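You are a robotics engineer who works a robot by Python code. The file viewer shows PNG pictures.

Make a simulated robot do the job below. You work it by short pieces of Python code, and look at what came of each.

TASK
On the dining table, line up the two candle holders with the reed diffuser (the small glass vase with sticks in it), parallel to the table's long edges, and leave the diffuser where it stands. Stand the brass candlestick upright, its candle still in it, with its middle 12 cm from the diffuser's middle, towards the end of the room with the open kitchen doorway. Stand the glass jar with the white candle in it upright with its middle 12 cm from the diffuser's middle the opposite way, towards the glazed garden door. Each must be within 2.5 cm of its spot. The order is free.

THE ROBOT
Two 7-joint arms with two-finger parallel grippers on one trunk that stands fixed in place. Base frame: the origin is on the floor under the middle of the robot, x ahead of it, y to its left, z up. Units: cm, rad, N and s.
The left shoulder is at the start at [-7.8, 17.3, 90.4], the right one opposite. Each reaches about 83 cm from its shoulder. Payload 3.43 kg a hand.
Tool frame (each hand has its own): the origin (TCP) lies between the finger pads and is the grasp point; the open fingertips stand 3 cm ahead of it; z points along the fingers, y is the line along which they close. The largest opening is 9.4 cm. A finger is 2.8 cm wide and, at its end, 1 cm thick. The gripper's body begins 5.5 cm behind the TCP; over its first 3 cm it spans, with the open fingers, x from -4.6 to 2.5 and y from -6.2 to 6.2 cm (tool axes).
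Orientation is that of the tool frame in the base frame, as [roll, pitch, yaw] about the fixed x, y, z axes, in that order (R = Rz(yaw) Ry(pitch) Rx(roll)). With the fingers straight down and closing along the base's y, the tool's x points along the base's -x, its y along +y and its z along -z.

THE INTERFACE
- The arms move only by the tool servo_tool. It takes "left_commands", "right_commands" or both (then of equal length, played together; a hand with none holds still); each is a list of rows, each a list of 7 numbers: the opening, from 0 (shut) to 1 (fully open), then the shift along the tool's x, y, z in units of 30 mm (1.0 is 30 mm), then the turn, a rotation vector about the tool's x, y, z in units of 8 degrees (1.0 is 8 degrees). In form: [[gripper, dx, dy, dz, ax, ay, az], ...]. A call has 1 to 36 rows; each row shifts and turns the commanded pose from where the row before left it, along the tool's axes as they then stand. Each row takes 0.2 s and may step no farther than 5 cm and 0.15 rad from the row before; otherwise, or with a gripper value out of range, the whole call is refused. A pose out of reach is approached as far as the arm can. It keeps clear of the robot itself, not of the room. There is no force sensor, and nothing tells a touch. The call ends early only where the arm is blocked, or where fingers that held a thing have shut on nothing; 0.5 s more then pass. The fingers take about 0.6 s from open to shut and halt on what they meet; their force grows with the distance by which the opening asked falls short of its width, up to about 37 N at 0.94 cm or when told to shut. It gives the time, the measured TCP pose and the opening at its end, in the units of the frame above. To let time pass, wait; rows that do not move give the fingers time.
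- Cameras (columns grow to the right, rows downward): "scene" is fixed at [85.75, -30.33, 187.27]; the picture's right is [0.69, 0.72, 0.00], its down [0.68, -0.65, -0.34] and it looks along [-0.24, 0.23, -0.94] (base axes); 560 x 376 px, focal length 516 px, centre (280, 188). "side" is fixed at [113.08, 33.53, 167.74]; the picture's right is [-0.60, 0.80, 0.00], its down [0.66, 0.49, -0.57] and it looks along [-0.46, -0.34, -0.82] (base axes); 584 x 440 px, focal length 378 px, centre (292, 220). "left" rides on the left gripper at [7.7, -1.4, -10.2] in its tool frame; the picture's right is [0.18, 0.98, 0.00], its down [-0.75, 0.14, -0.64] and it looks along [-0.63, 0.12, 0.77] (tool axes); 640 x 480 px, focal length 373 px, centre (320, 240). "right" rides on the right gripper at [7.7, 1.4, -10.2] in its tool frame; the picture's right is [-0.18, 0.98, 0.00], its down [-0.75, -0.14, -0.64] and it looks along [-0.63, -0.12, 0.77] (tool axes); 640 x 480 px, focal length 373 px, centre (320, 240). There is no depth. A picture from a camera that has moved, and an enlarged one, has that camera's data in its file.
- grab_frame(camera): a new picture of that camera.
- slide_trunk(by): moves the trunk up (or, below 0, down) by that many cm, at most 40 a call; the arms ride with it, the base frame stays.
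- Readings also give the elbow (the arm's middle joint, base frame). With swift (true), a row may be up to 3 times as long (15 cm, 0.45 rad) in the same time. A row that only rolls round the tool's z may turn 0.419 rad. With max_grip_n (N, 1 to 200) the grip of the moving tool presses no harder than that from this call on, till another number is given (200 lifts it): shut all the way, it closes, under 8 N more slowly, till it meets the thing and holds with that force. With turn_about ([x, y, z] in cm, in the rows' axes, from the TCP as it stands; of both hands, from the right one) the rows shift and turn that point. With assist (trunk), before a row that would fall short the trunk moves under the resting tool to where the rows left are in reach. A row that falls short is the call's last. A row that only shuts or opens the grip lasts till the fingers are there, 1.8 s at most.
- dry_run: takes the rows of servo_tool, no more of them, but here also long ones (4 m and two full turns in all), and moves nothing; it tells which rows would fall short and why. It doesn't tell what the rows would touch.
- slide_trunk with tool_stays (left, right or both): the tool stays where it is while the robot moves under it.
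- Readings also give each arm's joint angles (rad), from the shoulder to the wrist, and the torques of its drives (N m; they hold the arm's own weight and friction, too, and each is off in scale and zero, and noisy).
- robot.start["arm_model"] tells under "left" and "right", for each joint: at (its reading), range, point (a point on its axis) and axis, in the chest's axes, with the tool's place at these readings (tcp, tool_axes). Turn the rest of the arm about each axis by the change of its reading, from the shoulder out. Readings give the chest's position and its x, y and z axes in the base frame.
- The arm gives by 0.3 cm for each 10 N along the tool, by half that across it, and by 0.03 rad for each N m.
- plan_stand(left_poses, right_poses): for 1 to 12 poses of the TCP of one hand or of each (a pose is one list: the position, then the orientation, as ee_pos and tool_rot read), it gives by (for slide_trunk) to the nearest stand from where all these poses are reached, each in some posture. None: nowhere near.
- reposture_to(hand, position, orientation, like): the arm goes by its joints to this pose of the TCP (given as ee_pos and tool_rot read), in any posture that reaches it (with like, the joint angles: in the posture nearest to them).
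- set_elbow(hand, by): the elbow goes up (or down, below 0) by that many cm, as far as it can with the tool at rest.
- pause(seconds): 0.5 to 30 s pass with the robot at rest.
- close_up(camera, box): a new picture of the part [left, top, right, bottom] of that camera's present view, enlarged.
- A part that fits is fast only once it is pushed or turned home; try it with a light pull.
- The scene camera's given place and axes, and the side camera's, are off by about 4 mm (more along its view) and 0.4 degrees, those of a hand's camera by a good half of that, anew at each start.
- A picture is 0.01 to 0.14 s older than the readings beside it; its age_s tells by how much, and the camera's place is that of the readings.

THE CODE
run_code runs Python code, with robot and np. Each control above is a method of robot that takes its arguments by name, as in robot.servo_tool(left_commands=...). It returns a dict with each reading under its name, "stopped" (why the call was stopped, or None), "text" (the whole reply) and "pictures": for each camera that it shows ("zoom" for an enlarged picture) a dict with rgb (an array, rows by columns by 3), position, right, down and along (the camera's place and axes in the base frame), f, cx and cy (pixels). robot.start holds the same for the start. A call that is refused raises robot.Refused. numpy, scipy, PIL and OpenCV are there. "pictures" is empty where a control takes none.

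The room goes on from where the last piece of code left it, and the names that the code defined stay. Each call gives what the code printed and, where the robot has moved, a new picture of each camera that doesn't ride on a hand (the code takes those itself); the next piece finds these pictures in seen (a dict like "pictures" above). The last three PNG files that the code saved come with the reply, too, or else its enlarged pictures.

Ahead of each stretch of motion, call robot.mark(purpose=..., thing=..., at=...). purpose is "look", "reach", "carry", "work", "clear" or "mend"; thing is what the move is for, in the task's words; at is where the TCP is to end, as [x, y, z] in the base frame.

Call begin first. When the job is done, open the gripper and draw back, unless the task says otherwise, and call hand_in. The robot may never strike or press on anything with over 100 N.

Request:
begin()

```text
The code runs in /workdir/runs/start0.
time: 0.0
left_ee_pos: [36.27, 3.69, 99.94]
left_tool_rot: [3.142, 0.0, -3.142]
left_gripper_width: 9.4
left_joint angles: [-0.611, 0.391, -0.014, 1.215, -0.389, 1.573, 0.571]
left_joint torques: [-6.26, -10.48, 3.23, -6.51, 0.16, 0.01, 0.17]
left_elbow: [10.53, 18.44, 117.15]
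right_ee_pos: [33.24, -27.18, 108.35]
right_tool_rot: [-3.141, 0.0, 3.141]
right_gripper_width: 9.41
right_joint angles: [0.002, 0.127, 0.236, 1.056, -0.424, 1.822, 0.061]
right_joint torques: [-2.79, -10.35, 3.22, -3.73, -0.01, 0.04, -0.01]
right_elbow: [5.04, -27.46, 118.16]
trunk travel left (down, up): [-18.0, 15.6]
chest position: [-10.75, 0.05, 90.84]
chest axes: [[0.9819, -0.0004, -0.1895], [0.0004, 1.0, 0.0], [0.1895, -0.0001, 0.9819]]
at 0 s; pictures: scene, side
```

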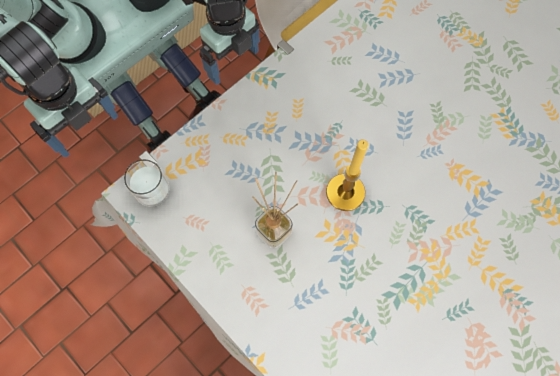

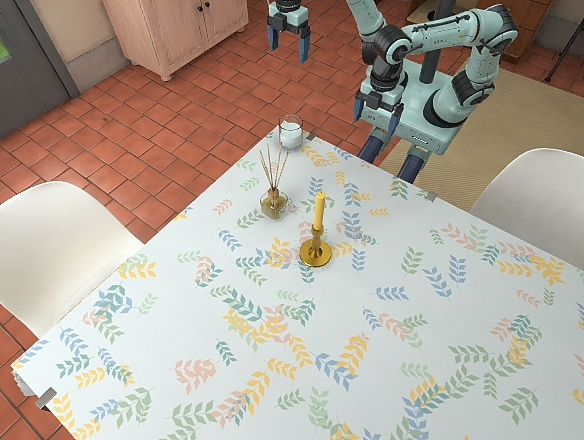

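```python
from PIL import Image
import json
print({k:(v if k not in('pictures','arm_model') else '...') for k,v in robot.start.items()})
print(robot.start['arm_model'])
P={}
for c in ['scene','side','left','right']:
    r=robot.grab_frame(camera=c)
    P[c]=r['pictures'][c]
    print(c,{k:v for k,v in P[c].items() if k!='rgb'})
Image.fromarray(P['left']['rgb']).save('left.png')
Image.fromarray(P['right']['rgb']).save('right.png')
Image.fromarray(P['side']['rgb']).resize((1168,880),Image.LANCZOS).save('side.png')
```

```text
{'stopped': None, 'text': 'time: 0.0\nleft_ee_pos: [36.27, 3.69, 99.94]\nleft_tool_rot: [3.142, 0.0, -3.142]\nleft_gripper_width: 9.4\nleft_joint angles: [-0.611, 0.391, -0.014, 1.215, -0.389, 1.573, 0.571]\nleft_joint torques: [-6.26, -10.48, 3.23, -6.51, 0.16, 0.01, 0.17]\nleft_elbow: [10.53, 18.44, 117.15]\nright_ee_pos: [33.24, -27.18, 108.35]\nright_tool_rot: [-3.141, 0.0, 3.141]\nright_gripper_width: 9.41\nright_joint angles: [0.002, 0.127, 0.236, 1.056, -0.424, 1.822, 0.061]\nright_joint torques: [-2.79, -10.35, 3.22, -3.73, -0.01, 0.04, -0.01]\nright_elbow: [5.04, -27.46, 118.16]\ntrunk travel left (down, up): [-18.0, 15.6]\nchest position: [-10.75, 0.05, 90.84]\nchest axes: [[0.9819, -0.0004, -0.1895], [0.0004, 1.0, 0.0], [0.1895, -0.0001, 0.9819]]', 'time': 0.0, 'left_ee_pos': [36.27, 3.69, 99.94], 'left_tool_rot': [3.142, 0.0, -3.142], 'left_gripper_width': 9.4, 'left_joint angles': [-0.611, 0.391, -0.014, 1.215, -0.389, 1.573, 0.571], 'left_joint torques': [-6.26, -10.48, 3.23, -6.51, 0.16, 0.01, 0.17], 'left_elbow': [10.53, 18.44, 117.15], 'right_ee_pos': [33.24, -27.18, 108.35], 'right_tool_rot': [-3.141, 0.0, 3.141], 'right_gripper_width': 9.41, 'right_joint angles': [0.002, 0.127, 0.236, 1.056, -0.424, 1.822, 0.061], 'right_joint torques':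 [-2.79, -10.35, 3.22, -3.73, -0.01, 0.04, -0.01], 'right_elbow': [5.04, -27.46, 118.16], 'trunk travel left (down, up)': [-18.0, 15.6], 'chest position': [-10.75, 0.05, 90.84], 'chest axes': [[0.9819, -0.0004, -0.1895], [0.0004, 1.0, 0.0], [0.1895, -0.0001, 0.9819]], 'pictures': '...', 'arm_model': '...'}
{'left': {'at': [-0.61052, 0.3906, -0.01344, 1.21423, -0.38991, 1.57202, 0.5702], 'range': [[-2.25147, 2.25147], [-1.46608, 2.05949], [-2.56563, 2.56563], [0.03491, 2.56563], [-2.86234, 2.86234], [-2.00713, 2.00713], [-3.00197, 3.00197]], 'point': [[3.0, 11.92, -14.85], [3.0, 17.34, 0.0], [6.02, 18.43, 9.13], [15.77, 18.76, 29.78], [23.73, 14.76, 34.68], [40.45, 3.83, 37.93], [41.77, 3.83, 31.06]], 'axis': [[0.0, 0.3429, 0.9394], [0.5733, 0.7697, -0.281], [-0.3119, -0.1121, -0.9435], [0.563, 0.7781, -0.2786], [-0.8261, 0.5401, -0.161], [0.5303, 0.8416, 0.1023], [-0.1897, 0.0002, 0.9819]], 'slides': [False, False, False, False, False, False, False], 'tcp': [44.33, 3.83, 17.81], 'tool_axes': [[-0.9819, 0.0003, -0.1897], [0.0003, 1.0, -0.0001], [0.1897, -0.0002, -0.9819]]}, 'right': {'at': [0.00175, 0.12689, 0.23562, 1.05592, -0.42359, 1.82195, 0.06091], 'range': [[-2.25147, 2.25147], [-1.46608, 2.05949], [-2.56563, 2.56563], [0.03491, 2.56563], [-2.86234, 2.86234], [-2.00713, 2.00713], [-3.00197, 3.00197]], 'point': [[3.0, -11.92, -14.85], [3.0, -17.34, 0.0], [4.22, -20.64, 9.01], [10.5, -27.4, 29.91], [17.8, -28.34, 36.92], [36.06, -27.16, 45.57], [37.38, -27.16, 38.7]], 'axis': [[0.0, 0.3429, -0.9394], [0.0018, 0.9394, 0.3429], [0.1265, -0.3404, 0.9318], [-0.2297, 0.9037, 0.3613], [0.9022, 0.0585, 0.4274], [-0.0594, 0.9982, -0.0112], [0.1897, 0.0003, -0.9819]], 'slides': [False, False, False, False, False, False, False], 'tcp': [39.94, -27.16, 25.44], 'tool_axes': [[-0.9819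, 0.0005, -0.1897], [0.0004, 1.0, 0.0003], [0.1897, 0.0003, -0.9819]]}}
scene {'position': array([ 85.75, -30.33, 187.27]), 'right': array([0.6921, 0.7218, 0.    ]), 'down': array([ 0.6795, -0.6515, -0.3375]), 'along': array([-0.2436,  0.2336, -0.9413]), 'f': 516.5, 'cx': 280.0, 'cy': 188.0, 'age_s': 0.051}
side {'position': array([113.08,  33.53, 167.74]), 'right': array([-0.5957,  0.8032,  0.    ]), 'down': array([ 0.6601,  0.4896, -0.5697]), 'along': array([-0.4576, -0.3393, -0.8219]), 'f': 378.2, 'cx': 292.0, 'cy': 220.0, 'age_s': 0.044}
left {'position': array([ 28.48,   2.3 , 110.14]), 'right': array([-1.834e-01,  9.830e-01,  4.000e-04]), 'down': array([0.7538, 0.1404, 0.642 ]), 'along': array([ 0.6311,  0.1181, -0.7667]), 'f': 373.1, 'cx': 320.0, 'cy': 240.0, 'age_s': 0.056}
right {'position': array([ 25.51, -25.95, 118.65]), 'right': array([ 1.850e-01,  9.827e-01, -9.000e-04]), 'down': array([ 0.7538, -0.1413,  0.6418]), 'along': array([ 0.6306, -0.1193, -0.7669]), 'f': 373.1, 'cx': 320.0, 'cy': 240.0, 'age_s': 0.053}
at 0 s; pictures: left.png, right.png, side.png
```

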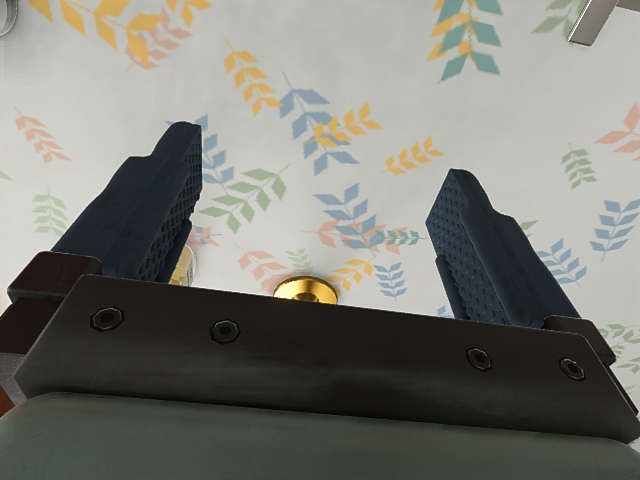

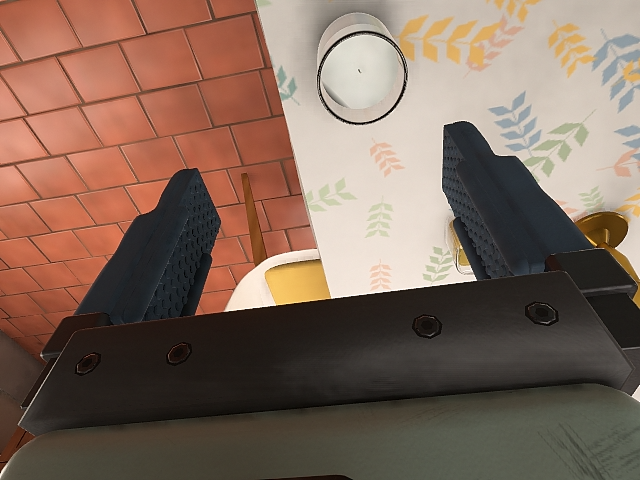

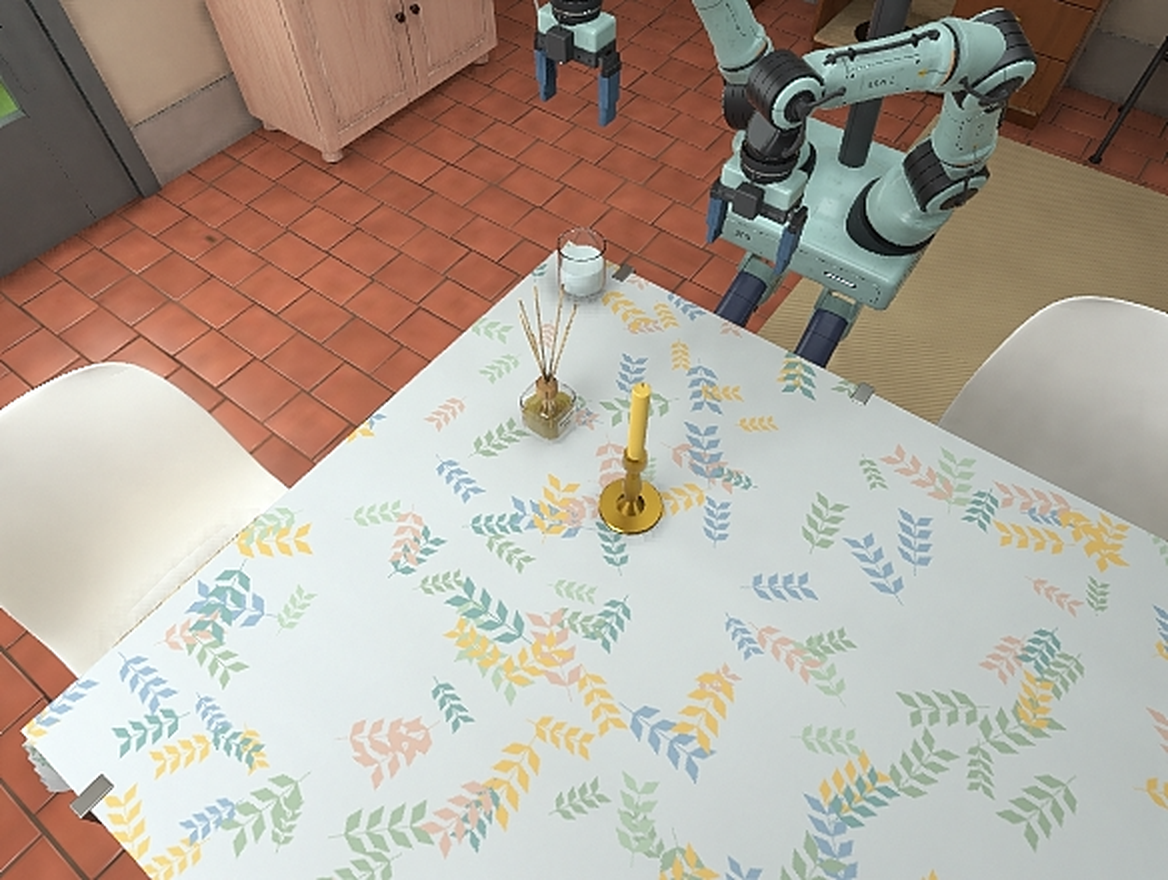

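```python
def zoom(c,box,name):
    r=robot.close_up(camera=c,box=box); p=r['pictures']['zoom']
    Image.fromarray(p['rgb']).save(name); print(name,p['rgb'].shape,{k:v for k,v in p.items() if k!='rgb'})
    return p
Z1=zoom('side',[230,100,370,280],'z1.png')
Z2=zoom('scene',[235,125,385,260],'z2.png')
Z3=zoom('side',[0,0,200,160],'z3.png')
```

```text
z1.png (440, 584, 3) {'position': array([113.08,  33.53, 167.74]), 'right': array([-0.5957,  0.8032,  0.    ]), 'down': array([ 0.6601,  0.4896, -0.5697]), 'along': array([-0.4576, -0.3393, -0.8219]), 'f': 924.4, 'cx': 272.4, 'cy': 293.3, 'age_s': 0.044}
z2.png (376, 560, 3) {'position': array([ 85.75, -30.33, 187.27]), 'right': array([0.6921, 0.7218, 0.    ]), 'down': array([ 0.6795, -0.6515, -0.3375]), 'along': array([-0.2436,  0.2336, -0.9413]), 'f': 1438.6, 'cx': 196.4, 'cy': 175.5, 'age_s': 0.051}
z3.png (440, 584, 3) {'position': array([113.08,  33.53, 167.74]), 'right': array([-0.5957,  0.8032,  0.    ]), 'down': array([ 0.6601,  0.4896, -0.5697]), 'along': array([-0.4576, -0.3393, -0.8219]), 'f': 1040.0, 'cx': 803.0, 'cy': 605.0, 'age_s': 0.044}
at 0 s; pictures: z1.png, z2.png, z3.png
```

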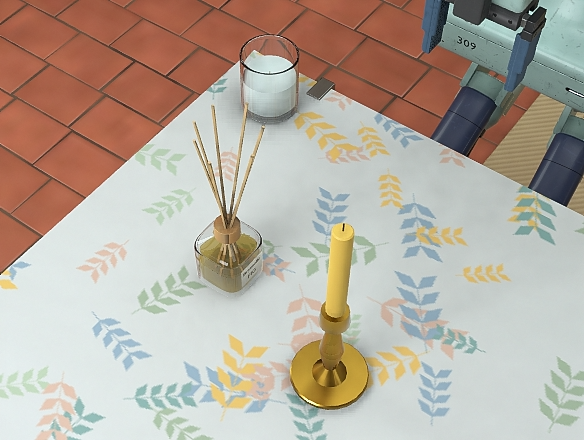

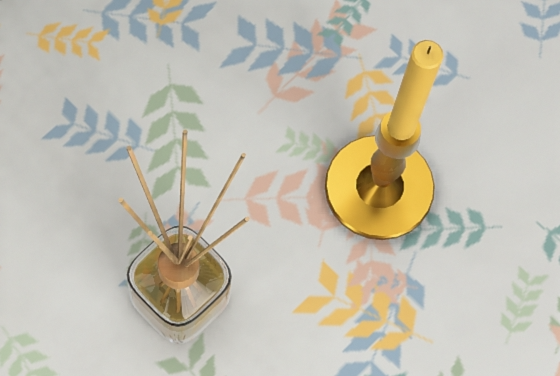

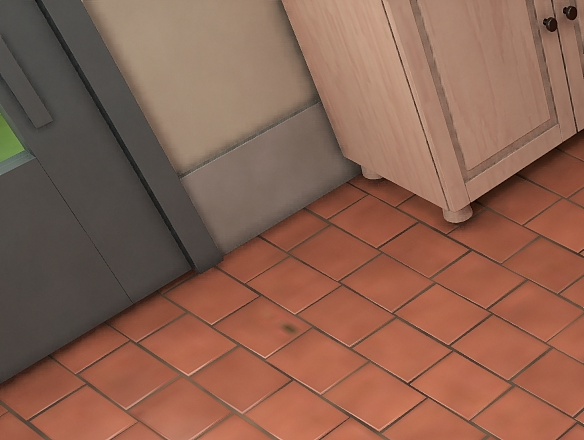

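```python
def ray(p,u,v):
    d=p['along']+p['right']*(u-p['cx'])/p['f']+p['down']*(v-p['cy'])/p['f']
    return np.array(p['position'],float),d/np.linalg.norm(d)
def onz(p,u,v,z):
    o,d=ray(p,u,v); return o+d*(z-o[2])/d[2]
def tri(*obs):
    A=np.zeros((3,3));b=np.zeros(3);R=[]
    for p,u,v in obs:
        o,d=ray(p,u,v);M=np.eye(3)-np.outer(d,d);A+=M;b+=M@o;R.append((o,M))
    x=np.linalg.solve(A,b);return x.round(2),[round(float(np.linalg.norm(M@(x-o))),2) for o,M in R]
def proj(p,X):
    d=np.array(X,float)-p['position'];z=d@p['along']
    return np.stack([p['cx']+p['f']*(d@p['right'])/z,p['cy']+p['f']*(d@p['down'])/z],-1)
print('candle top',tri((Z1,343,232),(Z2,427,53)))
print('cs base',tri((Z1,329.5,374),(Z2,380.5,186)))
print('door floor',onz(Z3,0,385,0),onz(Z3,195,272,0),onz(Z3,360,175,0))
def big(p,name,s=2):
    im=Image.fromarray(p['rgb']);im.resize((im.width*s,im.height*s),Image.LANCZOS).save(name)
A1=zoom('side',[250,105,346,177],'a1.png'); big(A1,'a1.png')
A2=zoom('scene',[95,145,195,225],'a2.png'); big(A2,'a2.png')
A3=zoom('right',[270,0,450,135],'a3.png'); big(A3,'a3.png')
```

```text
candle top (array([ 67.76,   7.54, 102.31]), [0.29, 0.29])
cs base (array([67.8 ,  7.56, 76.6 ]), [0.4, 0.4])
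door floor [  80.24705004 -220.69934361    0.        ] [  28.95809966 -219.75863359    0.        ] [ -23.31474538 -219.32060015    0.        ]
a1.png (440, 584, 3) {'position': array([113.08,  33.53, 167.74]), 'right': array([-0.5957,  0.8032,  0.    ]), 'down': array([ 0.6601,  0.4896, -0.5697]), 'along': array([-0.4576, -0.3393, -0.8219]), 'f': 2300.6, 'cx': 255.5, 'cy': 700.6, 'age_s': 0.044}
a2.png (376, 560, 3) {'position': array([ 85.75, -30.33, 187.27]), 'right': array([0.6921, 0.7218, 0.    ]), 'down': array([ 0.6795, -0.6515, -0.3375]), 'along': array([-0.2436,  0.2336, -0.9413]), 'f': 2427.7, 'cx': 914.5, 'cy': 202.1, 'age_s': 0.051}
a3.png (480, 640, 3) {'position': array([ 25.51, -25.95, 118.65]), 'right': array([ 1.850e-01,  9.827e-01, -9.000e-04]), 'down': array([ 0.7538, -0.1413,  0.6418]), 'along': array([ 0.6306, -0.1193, -0.7669]), 'f': 1326.7, 'cx': 177.8, 'cy': 853.3, 'age_s': 0.053}
at 0 s; pictures: a1.png, a2.png, a3.png
```

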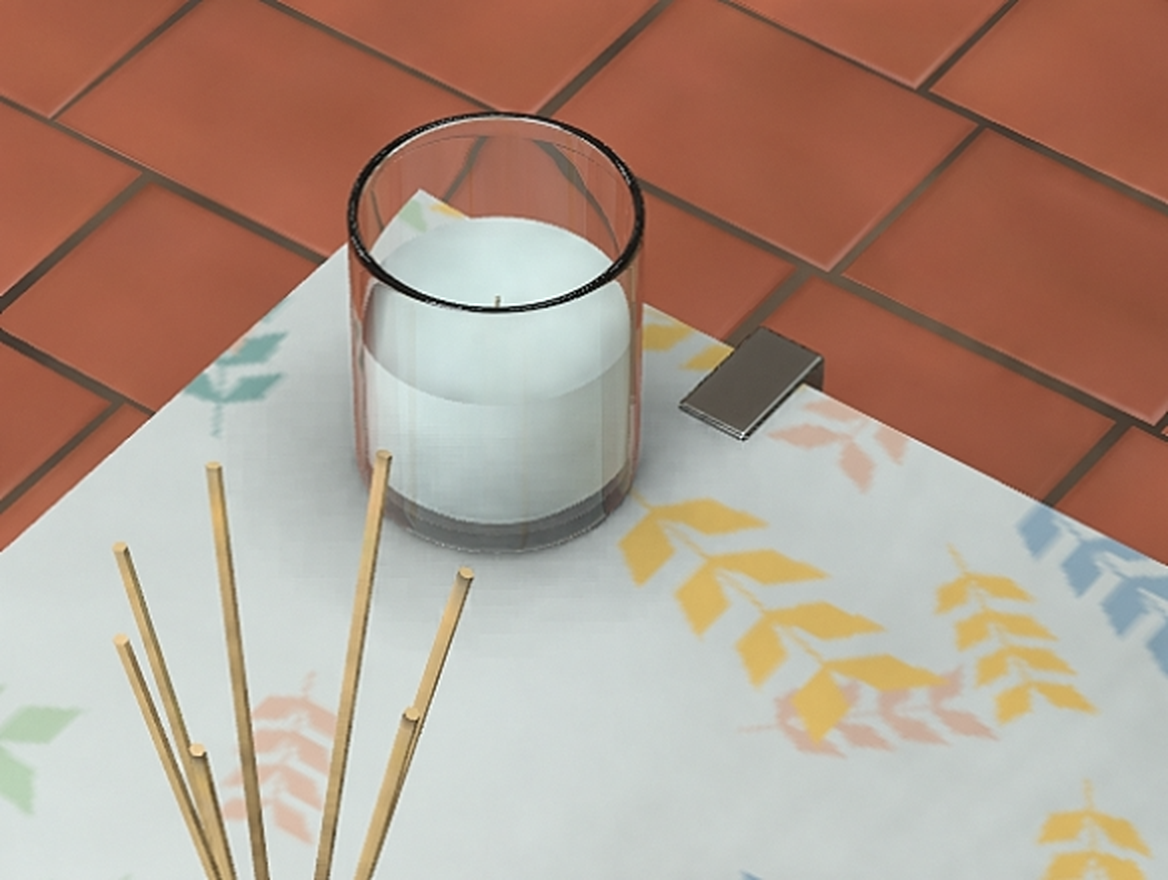

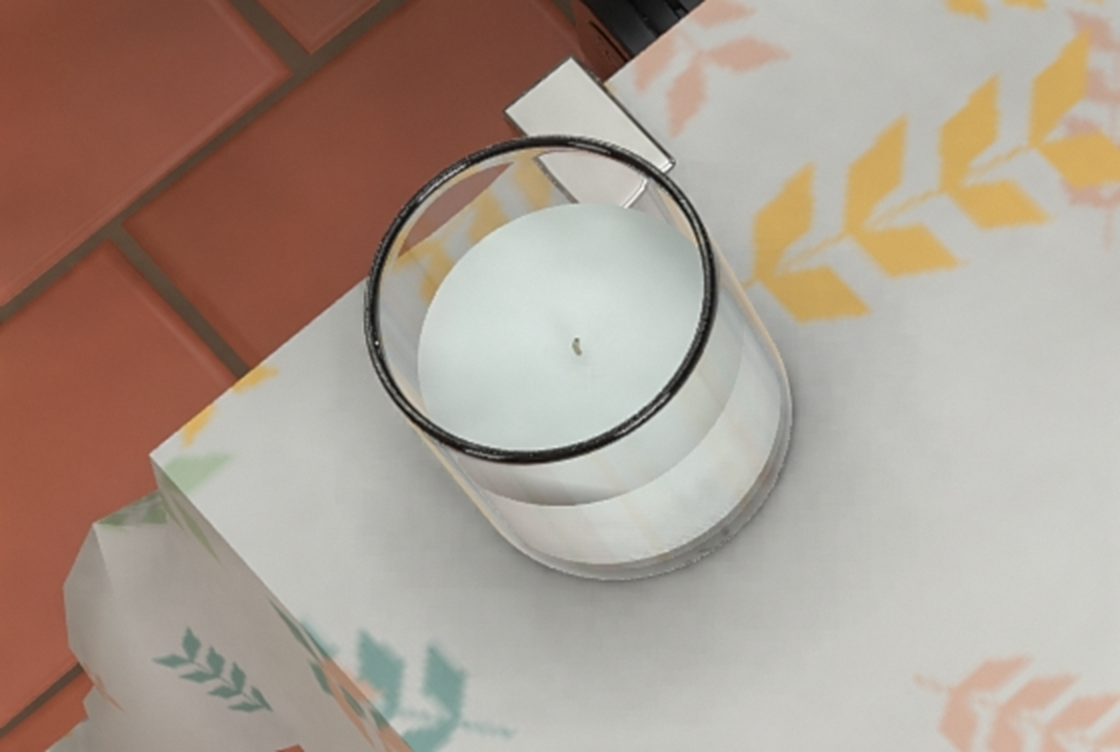

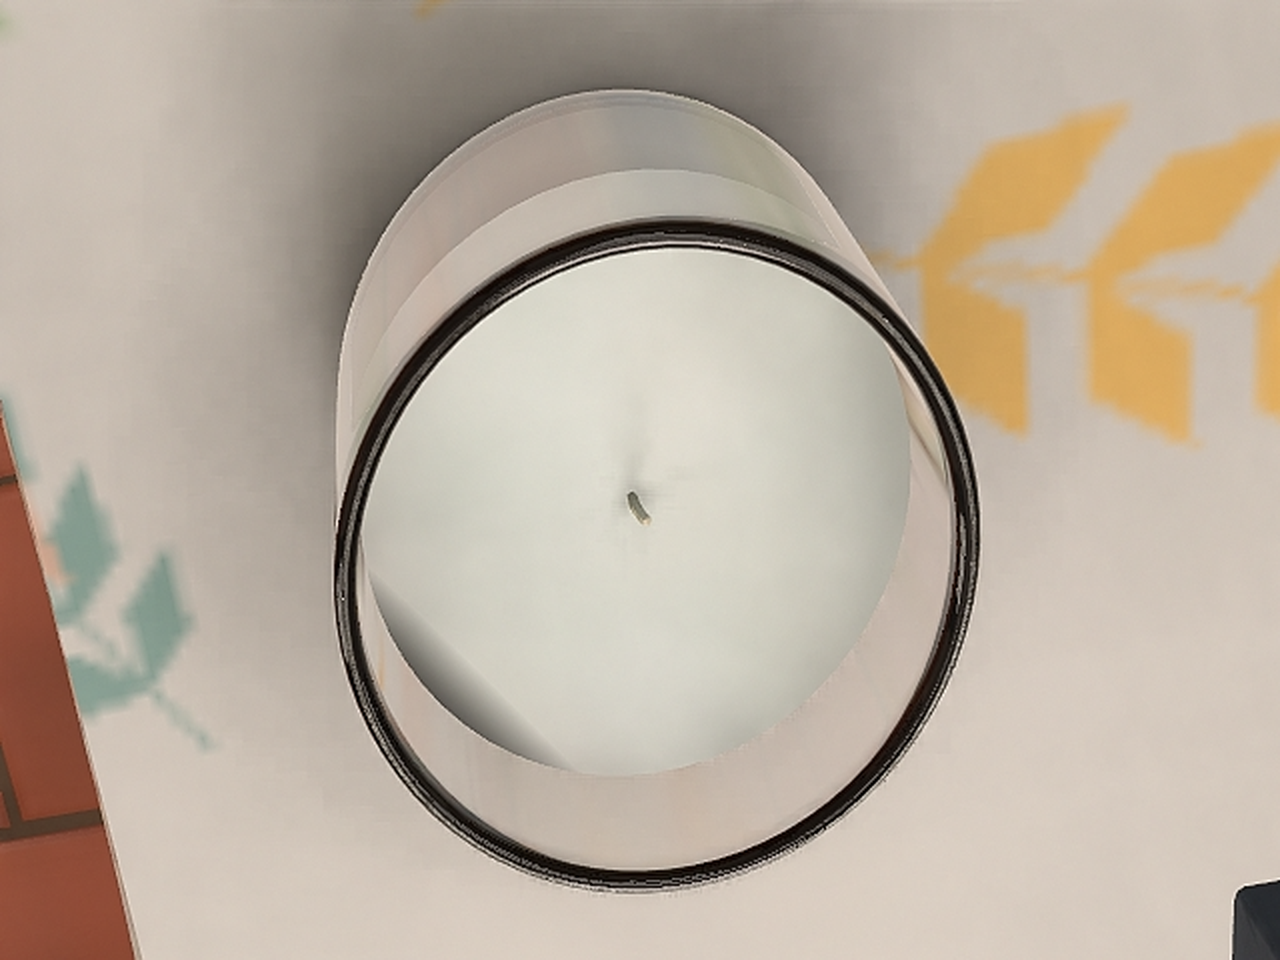

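```python
from scipy.optimize import least_squares
h=lambda p,u,v:(p,u/2,v/2)
print('corner',tri(h(A1,420,190),h(A2,151,456)))
print('leaf tip',tri(h(A1,641,585),h(A2,793,323),h(A3,1027,436)))
print('leaf tip2',tri(h(A1,700,644),h(A2,884,277),h(A3,1195,446)))
print('leaf tip3',tri(h(A1,768,524),h(A2,814,163),h(A3,1128,104)))
print('teal stem',tri(h(A1,214,437),h(A2,515,733),h(A3,211,747)))
print('wick base',tri(h(A2,579,355),h(A3,632,493)))
rim={0:(A1,[(348,218),(646,210),(497,111),(497,313)]),1:(A2,[(365,315),(719,280),(553,135),(530,464)]),2:(A3,[(335,580),(980,535),(675,216),(635,892)])}
def res(x):
    out=[]
    for p,pts in rim.values():
        for u,v in pts:
            X=onz(p,u/2,v/2,x[2]);out.append(np.hypot(*(X[:2]-x[:2]))-x[3])
    return out
s=least_squares(res,[36,-26,85,4]);print(s.x,np.round(s.fun,2))
for p,pts in rim.values():
    X=np.array([onz(p,u/2,v/2,s.x[2]) for u,v in pts])
    q=least_squares(lambda x:np.hypot(*(X[:,:2]-x[:2]).T)-x[2],[36,-26,4]);print(q.x)
S=P['side']
for uv in [(555,251),(1168,543),(860,385),(22,732),(290,487),(150,880)]:
    print(uv,onz(S,uv[0]/2,uv[1]/2,76).round(1))
B1=zoom('side',[230,140,326,226],'b1.png'); big(B1,'b1.png')
B2=zoom('scene',[235,172,320,255],'b2.png'); big(B2,'b2.png')
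B3=zoom('side',[270,185,366,272],'b3.png'); big(B3,'b3.png')
```

```text
corner (array([ 29.12, -32.73,  75.93]), [0.61, 0.61])
leaf tip (array([ 37.78, -18.55,  75.76]), [0.62, 0.99, 0.56])
leaf tip2 (array([ 38.41, -16.08,  75.6 ]), [0.63, 1.05, 0.61])
leaf tip3 (array([ 34.17, -16.44,  75.71]), [0.51, 0.59, 0.19])
teal stem (array([ 40.62, -31.06,  75.71]), [0.45, 0.56, 0.2])
wick base (array([ 36.67, -24.15,  79.88]), [0.05, 0.05])
[ 36.50933269 -24.14902856  84.8256598    3.99343319] [-0.37  0.35  0.35 -0.31 -0.45  0.52 -0.51  0.56  0.1  -0.18  0.16 -0.21]
[ 36.03941712 -24.06796666   3.99212453]
[ 37.2686663  -24.11777426   3.98195853]
[ 36.3014145  -24.26431921   3.94874343]
(555, 251) [ 32.1 -32.9  76. ]
(1168, 543) [28.7 69.  76. ]
(860, 385) [28.1 23.9 76. ]
(22, 732) [134.2 -32.3  76. ]
(290, 487) [ 93.3 -32.9  76. ]
(150, 880) [134.4  -7.5  76. ]
b1.png (440, 584, 3) {'position': array([113.08,  33.53, 167.74]), 'right': array([-0.5957,  0.8032,  0.    ]), 'down': array([ 0.6601,  0.4896, -0.5697]), 'along': array([-0.4576, -0.3393, -0.8219]), 'f': 1934.9, 'cx': 363.6, 'cy': 409.3, 'age_s': 0.044}
b2.png (376, 560, 3) {'position': array([ 85.75, -30.33, 187.27]), 'right': array([0.6921, 0.7218, 0.    ]), 'down': array([ 0.6795, -0.6515, -0.3375]), 'along': array([-0.2436,  0.2336, -0.9413]), 'f': 2339.9, 'cx': 291.3, 'cy': 72.5, 'age_s': 0.051}
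b3.png (440, 584, 3) {'position': array([113.08,  33.53, 167.74]), 'right': array([-0.5957,  0.8032,  0.    ]), 'down': array([ 0.6601,  0.4896, -0.5697]), 'along': array([-0.4576, -0.3393, -0.8219]), 'f': 1912.6, 'cx': 160.5, 'cy': 177.0, 'age_s': 0.044}
at 0 s; pictures: b1.png, b2.png, b3.png
```

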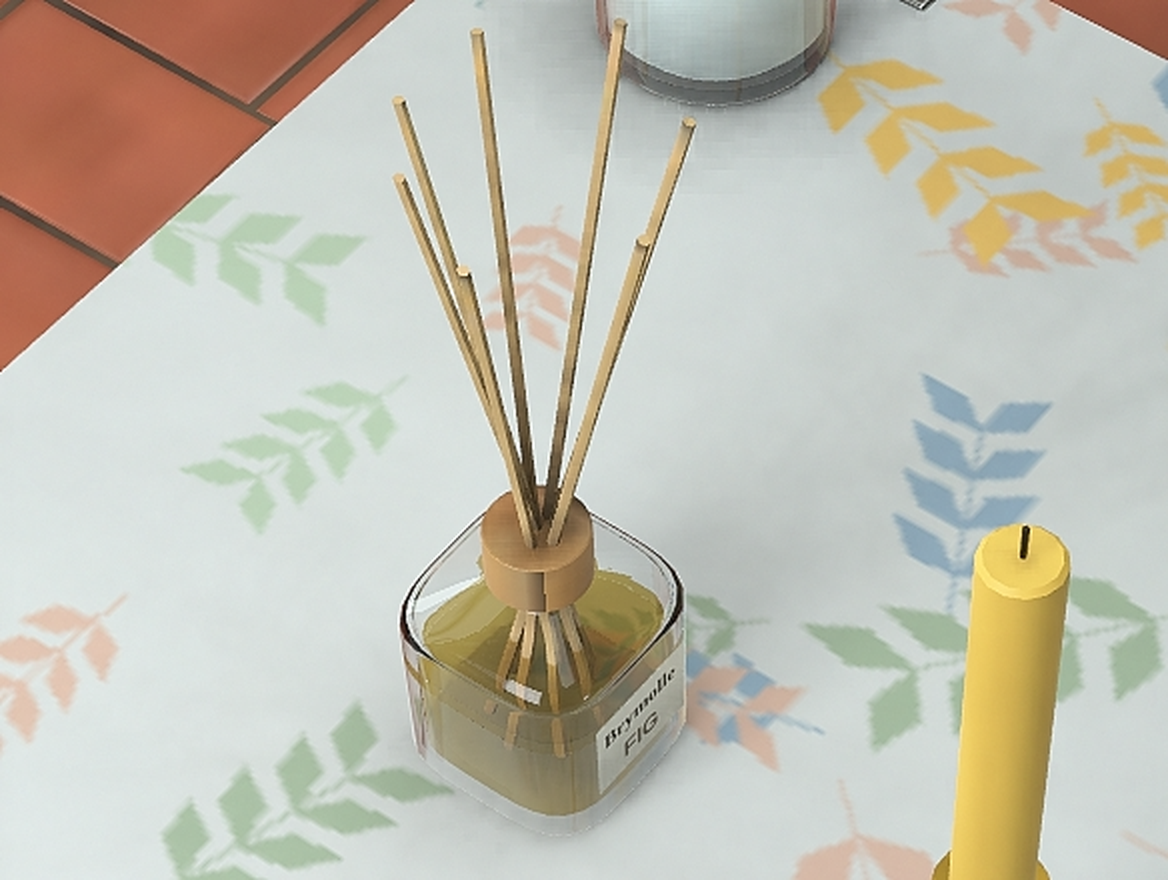

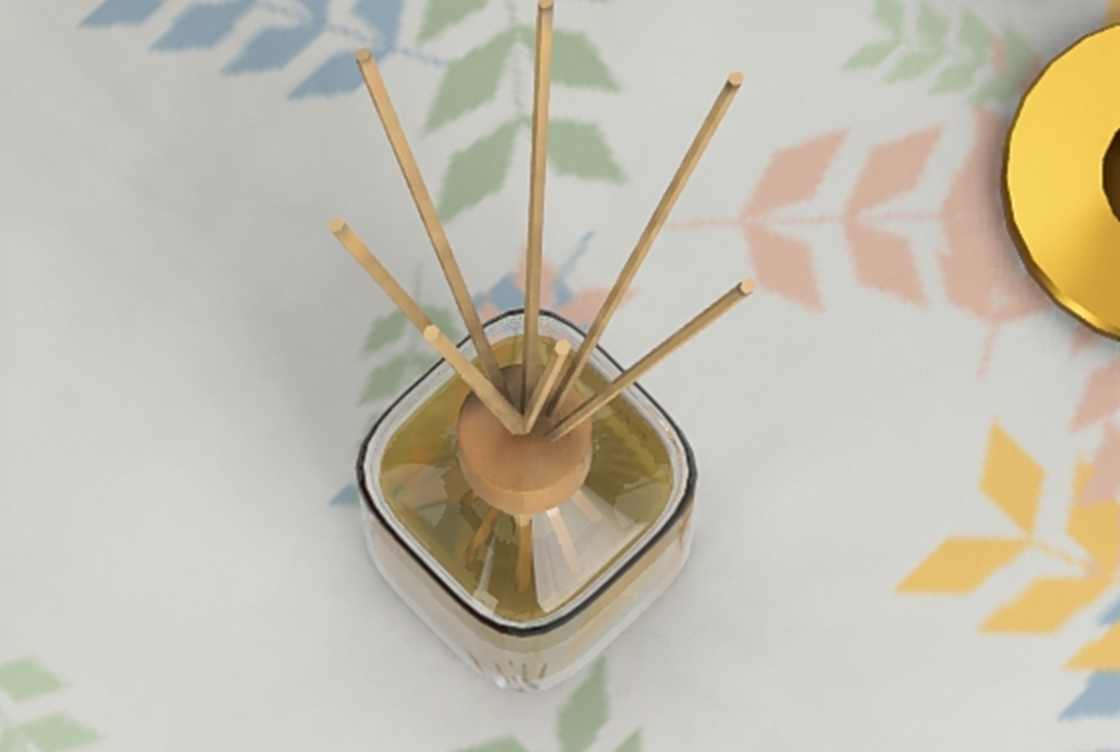

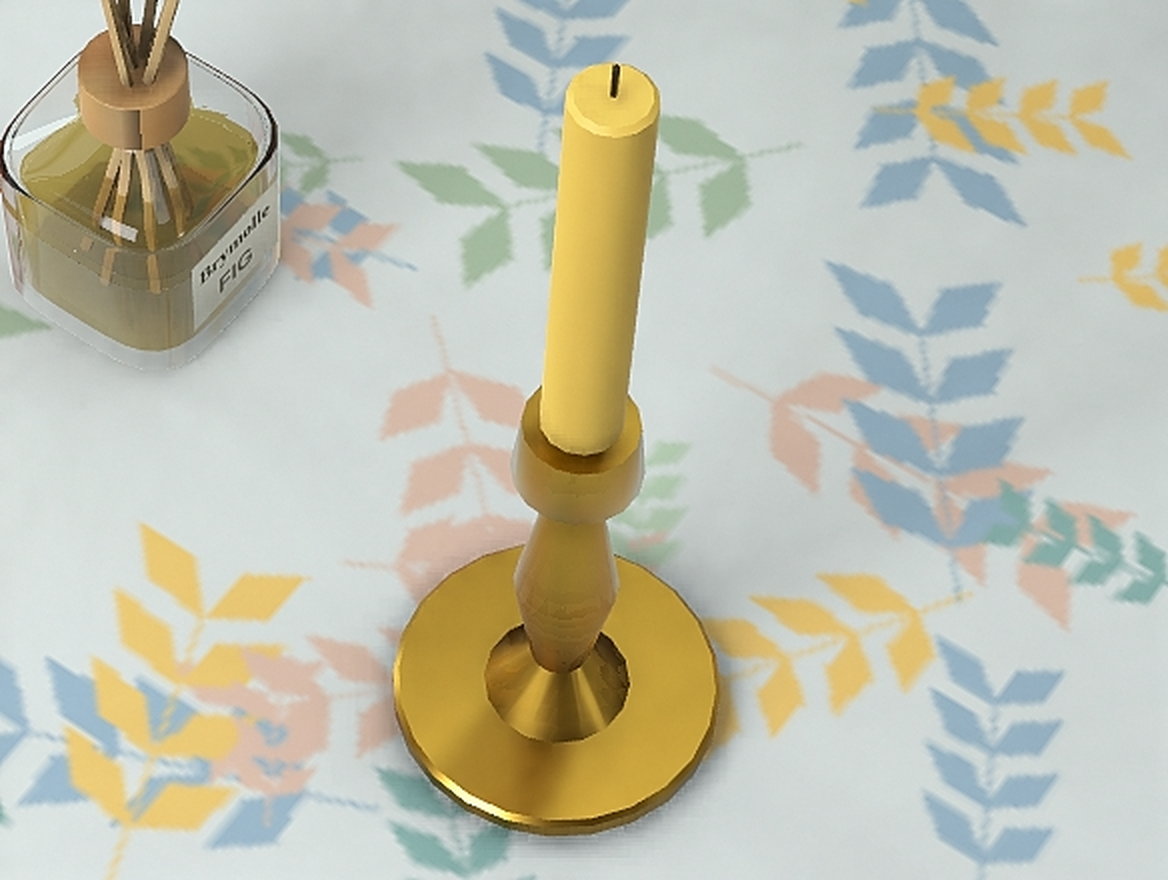

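```python
import cv2
from scipy.spatial.transform import Rotation as Rot
print('far',onz(S,584,440,75.7),onz(S,584,275,75.7),onz(P['scene'],560,0,75.7))
def ortho(p,z,x0=25,x1=115,y0=-35,y1=55,res=0.1):
    xs=np.arange(x0,x1,res);ys=np.arange(y0,y1,res)
    X,Y=np.meshgrid(xs,ys,indexing='ij');G=np.stack([X,Y,np.full_like(X,z)],-1)
    uv=proj(p,G).astype(np.float32)-0.5
    return cv2.remap(p['rgb'],uv[...,0],uv[...,1],cv2.INTER_CUBIC)
O={c:ortho(P[c],75.7) for c in P}
Image.fromarray(np.vstack([np.hstack([O['scene'],O['side']]),np.hstack([O['left'],O['right']])])).resize((1400,1400)).save('o.png')
print('cap top',tri(h(B1,537,529),h(B2,525,427)))
tips1=[(477,33),(620,23),(689,123),(644,241),(464,271),(400,178),(400,101)]
tips2=[(364,55),(545,5),(736,79),(747,287),(562,346),(432,332),(338,226)]
for a in tips1:
    best=sorted([(tri(h(B1,*a),h(B2,*b))[1][0],b) for b in tips2])[:2]
    print(a,[(b,tri(h(B1,*a),h(B2,*b))) for e,b in best])
```

```text
far [70.49988323 78.67108897 75.7       ] [29.50570583 69.34234096 75.7       ] [69.97316457 87.18070669 75.7       ]
cap top (array([ 63.02, -10.48,  85.42]), [0.4, 0.4])
(477, 33) [((736, 79), (array([ 66.34,  -7.86, 108.15]), [0.07, 0.07])), ((338, 226), (array([ 60.87, -13.23, 100.56]), [0.37, 0.37]))]
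(620, 23) [((545, 5), (array([ 61.48,  -8.14, 104.31]), [0.29, 0.29])), ((364, 55), (array([ 58.67, -10.48, 100.77]), [0.37, 0.37]))]
(689, 123) [((545, 5), (array([ 60.35,  -7.12, 100.69]), [0.38, 0.38])), ((364, 55), (array([57.34, -9.51, 96.79]), [0.47, 0.47]))]
(644, 241) [((736, 79), (array([ 64.16,  -5.55, 100.88]), [0.36, 0.36])), ((364, 55), (array([57.57, -9.48, 93.66]), [0.81, 0.81]))]
(464, 271) [((432, 332), (array([ 62.5 , -12.37,  94.28]), [0.0, 0.0])), ((747, 287), (array([ 67.37,  -8.4 , 100.8 ]), [0.37, 0.37]))]
(400, 178) [((432, 332), (array([ 63.55, -13.17,  98.12]), [0.1, 0.1])), ((747, 287), (array([ 68.14,  -9.27, 104.05]), [0.26, 0.26]))]
(400, 101) [((432, 332), (array([ 63.7 , -13.37, 100.42]), [0.37, 0.37])), ((747, 287), (array([ 68.18,  -9.54, 106.05]), [0.68, 0.68]))]
at 0 s; pictures: o.png
```

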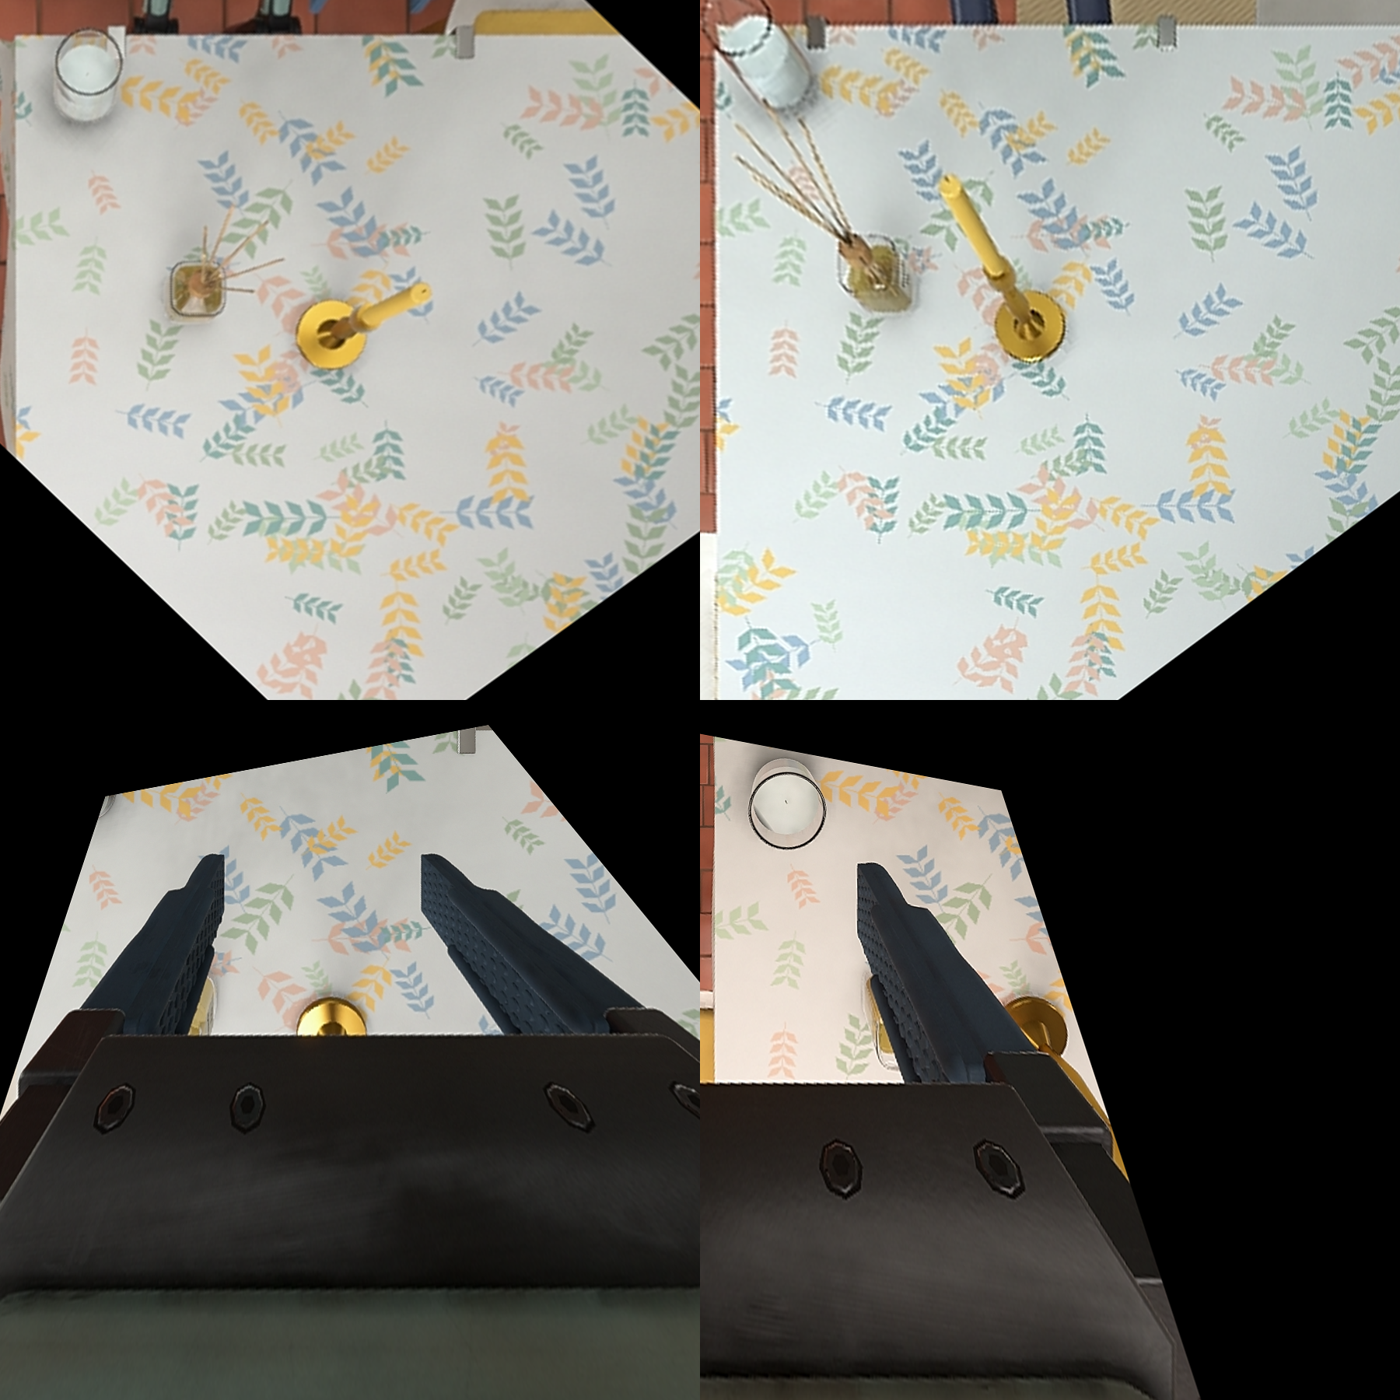

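```python
def feat(im):
    f=im.astype(np.float32)+1; s=f.sum(-1,keepdims=True); c=f/s
    g=np.dstack([c[...,0]-c[...,2],c[...,1]*2-c[...,0]-c[...,2]])
    return cv2.GaussianBlur(g,(0,0),1.5)
F={c:feat(O[c]) for c in O}
obs=[];W=30
for i in range(45,860,35):
  for j in range(45,860,35):
    t=F['scene'][i-W:i+W,j-W:j+W]
    if O['scene'][i-W:i+W,j-W:j+W].sum(-1).min()<150 or t.std((0,1)).max()<0.02: continue
    x,y=25+i*.1,-35+j*.1
    if x<33 or y<-29 or np.hypot(x-36.5,y+24)<9 or (52<x<76 and -17<y<24): continue
    o={'scene':proj(P['scene'],[x,y,75.7])}
    for c in ['side','left','right']:
        if O[c][i-W-5:i+W+5,j-W-5:j+W+5].astype(int).sum(-1).min()<230: continue
        m=cv2.matchTemplate(F[c][i-W-15:i+W+15,j-W-15:j+W+15],t,cv2.TM_CCOEFF_NORMED)
        a,b=np.unravel_index(m.argmax(),m.shape)
        if m.max()<0.93 or min(a,b)==0 or max(a,b)==30: continue
        da=0.5*(m[a-1,b]-m[a+1,b])/(m[a-1,b]-2*m[a,b]+m[a+1,b]);db=0.5*(m[a,b-1]-m[a,b+1])/(m[a,b-1]-2*m[a,b]+m[a,b+1])
        o[c]=proj(P[c],[x+(a+da-15)*.1,y+(b+db-15)*.1,75.7])
    if len(o)>1: obs.append(o)
print(len(obs),{c:sum(c in o for o in obs) for c in P})
cams=list(P)
def adj(p,d):
    R=Rot.from_rotvec(d[3:]).as_matrix();q=dict(p);q['position']=p['position']+d[:3]
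    for k in('right','down','along'):q[k]=R@p[k]
    return q
sig={'scene':(.4,.007),'side':(.4,.007),'left':(.22,.004),'right':(.22,.004)}
def res(x):
    Q={c:adj(P[c],x[6*k:6*k+6]) for k,c in enumerate(cams)};out=[]
    for o in obs:
        X=np.array([onz(Q[c],*uv,x[24])[:2] for c,uv in o.items()]);out+=list(((X-X.mean(0))/0.05).ravel())
    for k,c in enumerate(cams): out+=list(x[6*k:6*k+3]/sig[c][0])+list(x[6*k+3:6*k+6]/sig[c][1])
    return out
x0=np.zeros(25);x0[24]=75.7
s=least_squares(res,x0,loss='soft_l1',f_scale=2,x_scale='jac');print(s.x[:24].reshape(4,6).round(4),s.x[24],np.std(s.fun[:-24])*.05)
print('sd',np.sqrt(np.diag(np.linalg.inv(s.jac.T@s.jac)))[24])
D={c:s.x[6*k:6*k+6] for k,c in enumerate(cams)};ZT=s.x[24]
a1,a2,a3=adj(A1,D['side']),adj(A2,D['scene']),adj(A3,D['right'])
b1,b2,b3=adj(B1,D['side']),adj(B2,D['scene']),adj(B3,D['side'])
z1,z2=adj(Z1,D['side']),adj(Z2,D['scene'])
rim={0:(a1,rim[0][1]),1:(a2,rim[1][1]),2:(a3,rim[2][1])}
def resr(x):
    return [np.hypot(*(onz(p,u/2,v/2,x[2])[:2]-x[:2]))-x[3] for p,pts in rim.values() for u,v in pts]
q=least_squares(resr,[36,-26,85,4]);print('jar',q.x,np.round(q.fun,2))
print('cap top',tri(h(b1,537,529),h(b2,525,427)))
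print('candle top',tri(h(b3,613,96),(z2,427.5,53)))
print('cs base',tri(h(b3,557,682),(z2,380.5,186)))
for a,b in zip(tips1,[(338,226),(364,55),(545,5),(736,79),(747,287),(562,346),(432,332)]): print(tri(h(b1,*a),h(b2,*b)))
```

```text
142 {'scene': 142, 'side': 139, 'left': 26, 'right': 9}
[[-2.874e-01 -2.133e-01  9.550e-02  1.800e-03  1.400e-03 -6.000e-04]
 [ 3.390e-02  4.050e-02  9.050e-02  4.000e-04 -4.700e-03  1.100e-03]
 [ 2.430e-02 -4.780e-02 -2.720e-02  9.000e-04  1.100e-03 -1.000e-04]
 [ 4.760e-02  1.001e-01 -2.880e-02  2.000e-04 -6.000e-04  1.400e-03]] 75.52958760882413 0.007671839672200827
sd 0.2335610047392909
jar [ 36.50954349 -24.1090363   84.47052259   3.9929408 ] [-0.02  0.01  0.03 -0.05 -0.06  0.08 -0.03  0.05  0.   -0.04  0.04 -0.02]
cap top (array([ 62.81, -10.56,  84.83]), [0.01, 0.01])
candle top (array([ 67.58,   7.52, 102.02]), [0.03, 0.03])
cs base (array([67.63,  7.54, 76.2 ]), [0.01, 0.01])
(array([ 60.63, -13.34, 100.08]), [0.0, 0.0])
(array([ 58.42, -10.57, 100.29]), [0.01, 0.01])
(array([ 60.1 ,  -7.2 , 100.22]), [0.01, 0.01])
(array([ 63.94,  -5.62, 100.42]), [0.01, 0.01])
(array([ 67.17,  -8.48, 100.34]), [0.01, 0.01])
(array([ 65.45, -11.85,  99.94]), [0.01, 0.01])
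(array([ 63.48, -13.48,  99.95]), [0.0, 0.0])
at 0 s; pictures: none, as the robot has not moved
```

```python
CS=np.array([67.61,7.53]);DF=np.array([62.81,-10.56]);JR=np.array([36.51,-24.11])
zs=np.arange(75,103,.05);uv=proj(b3,np.c_[np.tile(CS,(len(zs),1)),zs])*2
for name,v,w in [('cup top',425,116),('cup wide',470,133),('neck',525,70),('bulge',585,105),('low neck',650,55),('cone base',682,144),('base',688,326),('candle',250,92)]:
    k=np.abs(uv[:,1]-v).argmin();dep=(np.r_[CS,zs[k]]-b3['position'])@b3['along'];print(name,round(zs[k],1),round(w/2*dep/b3['f'],2))
C1=zoom('scene',[315,130,385,215],'c1.png'); big(C1,'c1.png')
C2=zoom('side',[340,20,460,140],'c2.png'); big(C2,'c2.png')
C3=zoom('scene',[0,0,280,188],'c3.png'); big(C3,'c3.png')
```

```text
cup top 89.0 2.86
cup wide 86.9 3.34
neck 84.3 1.8
bulge 81.3 2.77
low neck 77.9 1.49
cone base 76.2 3.95
base 75.8 8.97
candle 96.3 2.13
c1.png (376, 560, 3) {'position': array([ 85.75, -30.33, 187.27]), 'right': array([0.6921, 0.7218, 0.    ]), 'down': array([ 0.6795, -0.6515, -0.3375]), 'along': array([-0.2436,  0.2336, -0.9413]), 'f': 2284.9, 'cx': -29.6, 'cy': 256.6, 'age_s': 0.051}
c2.png (440, 584, 3) {'position': array([113.08,  33.53, 167.74]), 'right': array([-0.5957,  0.8032,  0.    ]), 'down': array([ 0.6601,  0.4896, -0.5697]), 'along': array([-0.4576, -0.3393, -0.8219]), 'f': 1386.7, 'cx': -104.0, 'cy': 733.3, 'age_s': 0.044}
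c3.png (376, 560, 3) {'position': array([ 85.75, -30.33, 187.27]), 'right': array([0.6921, 0.7218, 0.    ]), 'down': array([ 0.6795, -0.6515, -0.3375]), 'along': array([-0.2436,  0.2336, -0.9413]), 'f': 1033.1, 'cx': 560.0, 'cy': 376.0, 'age_s': 0.051}
at 0 s; pictures: c1.png, c2.png, c3.png
```

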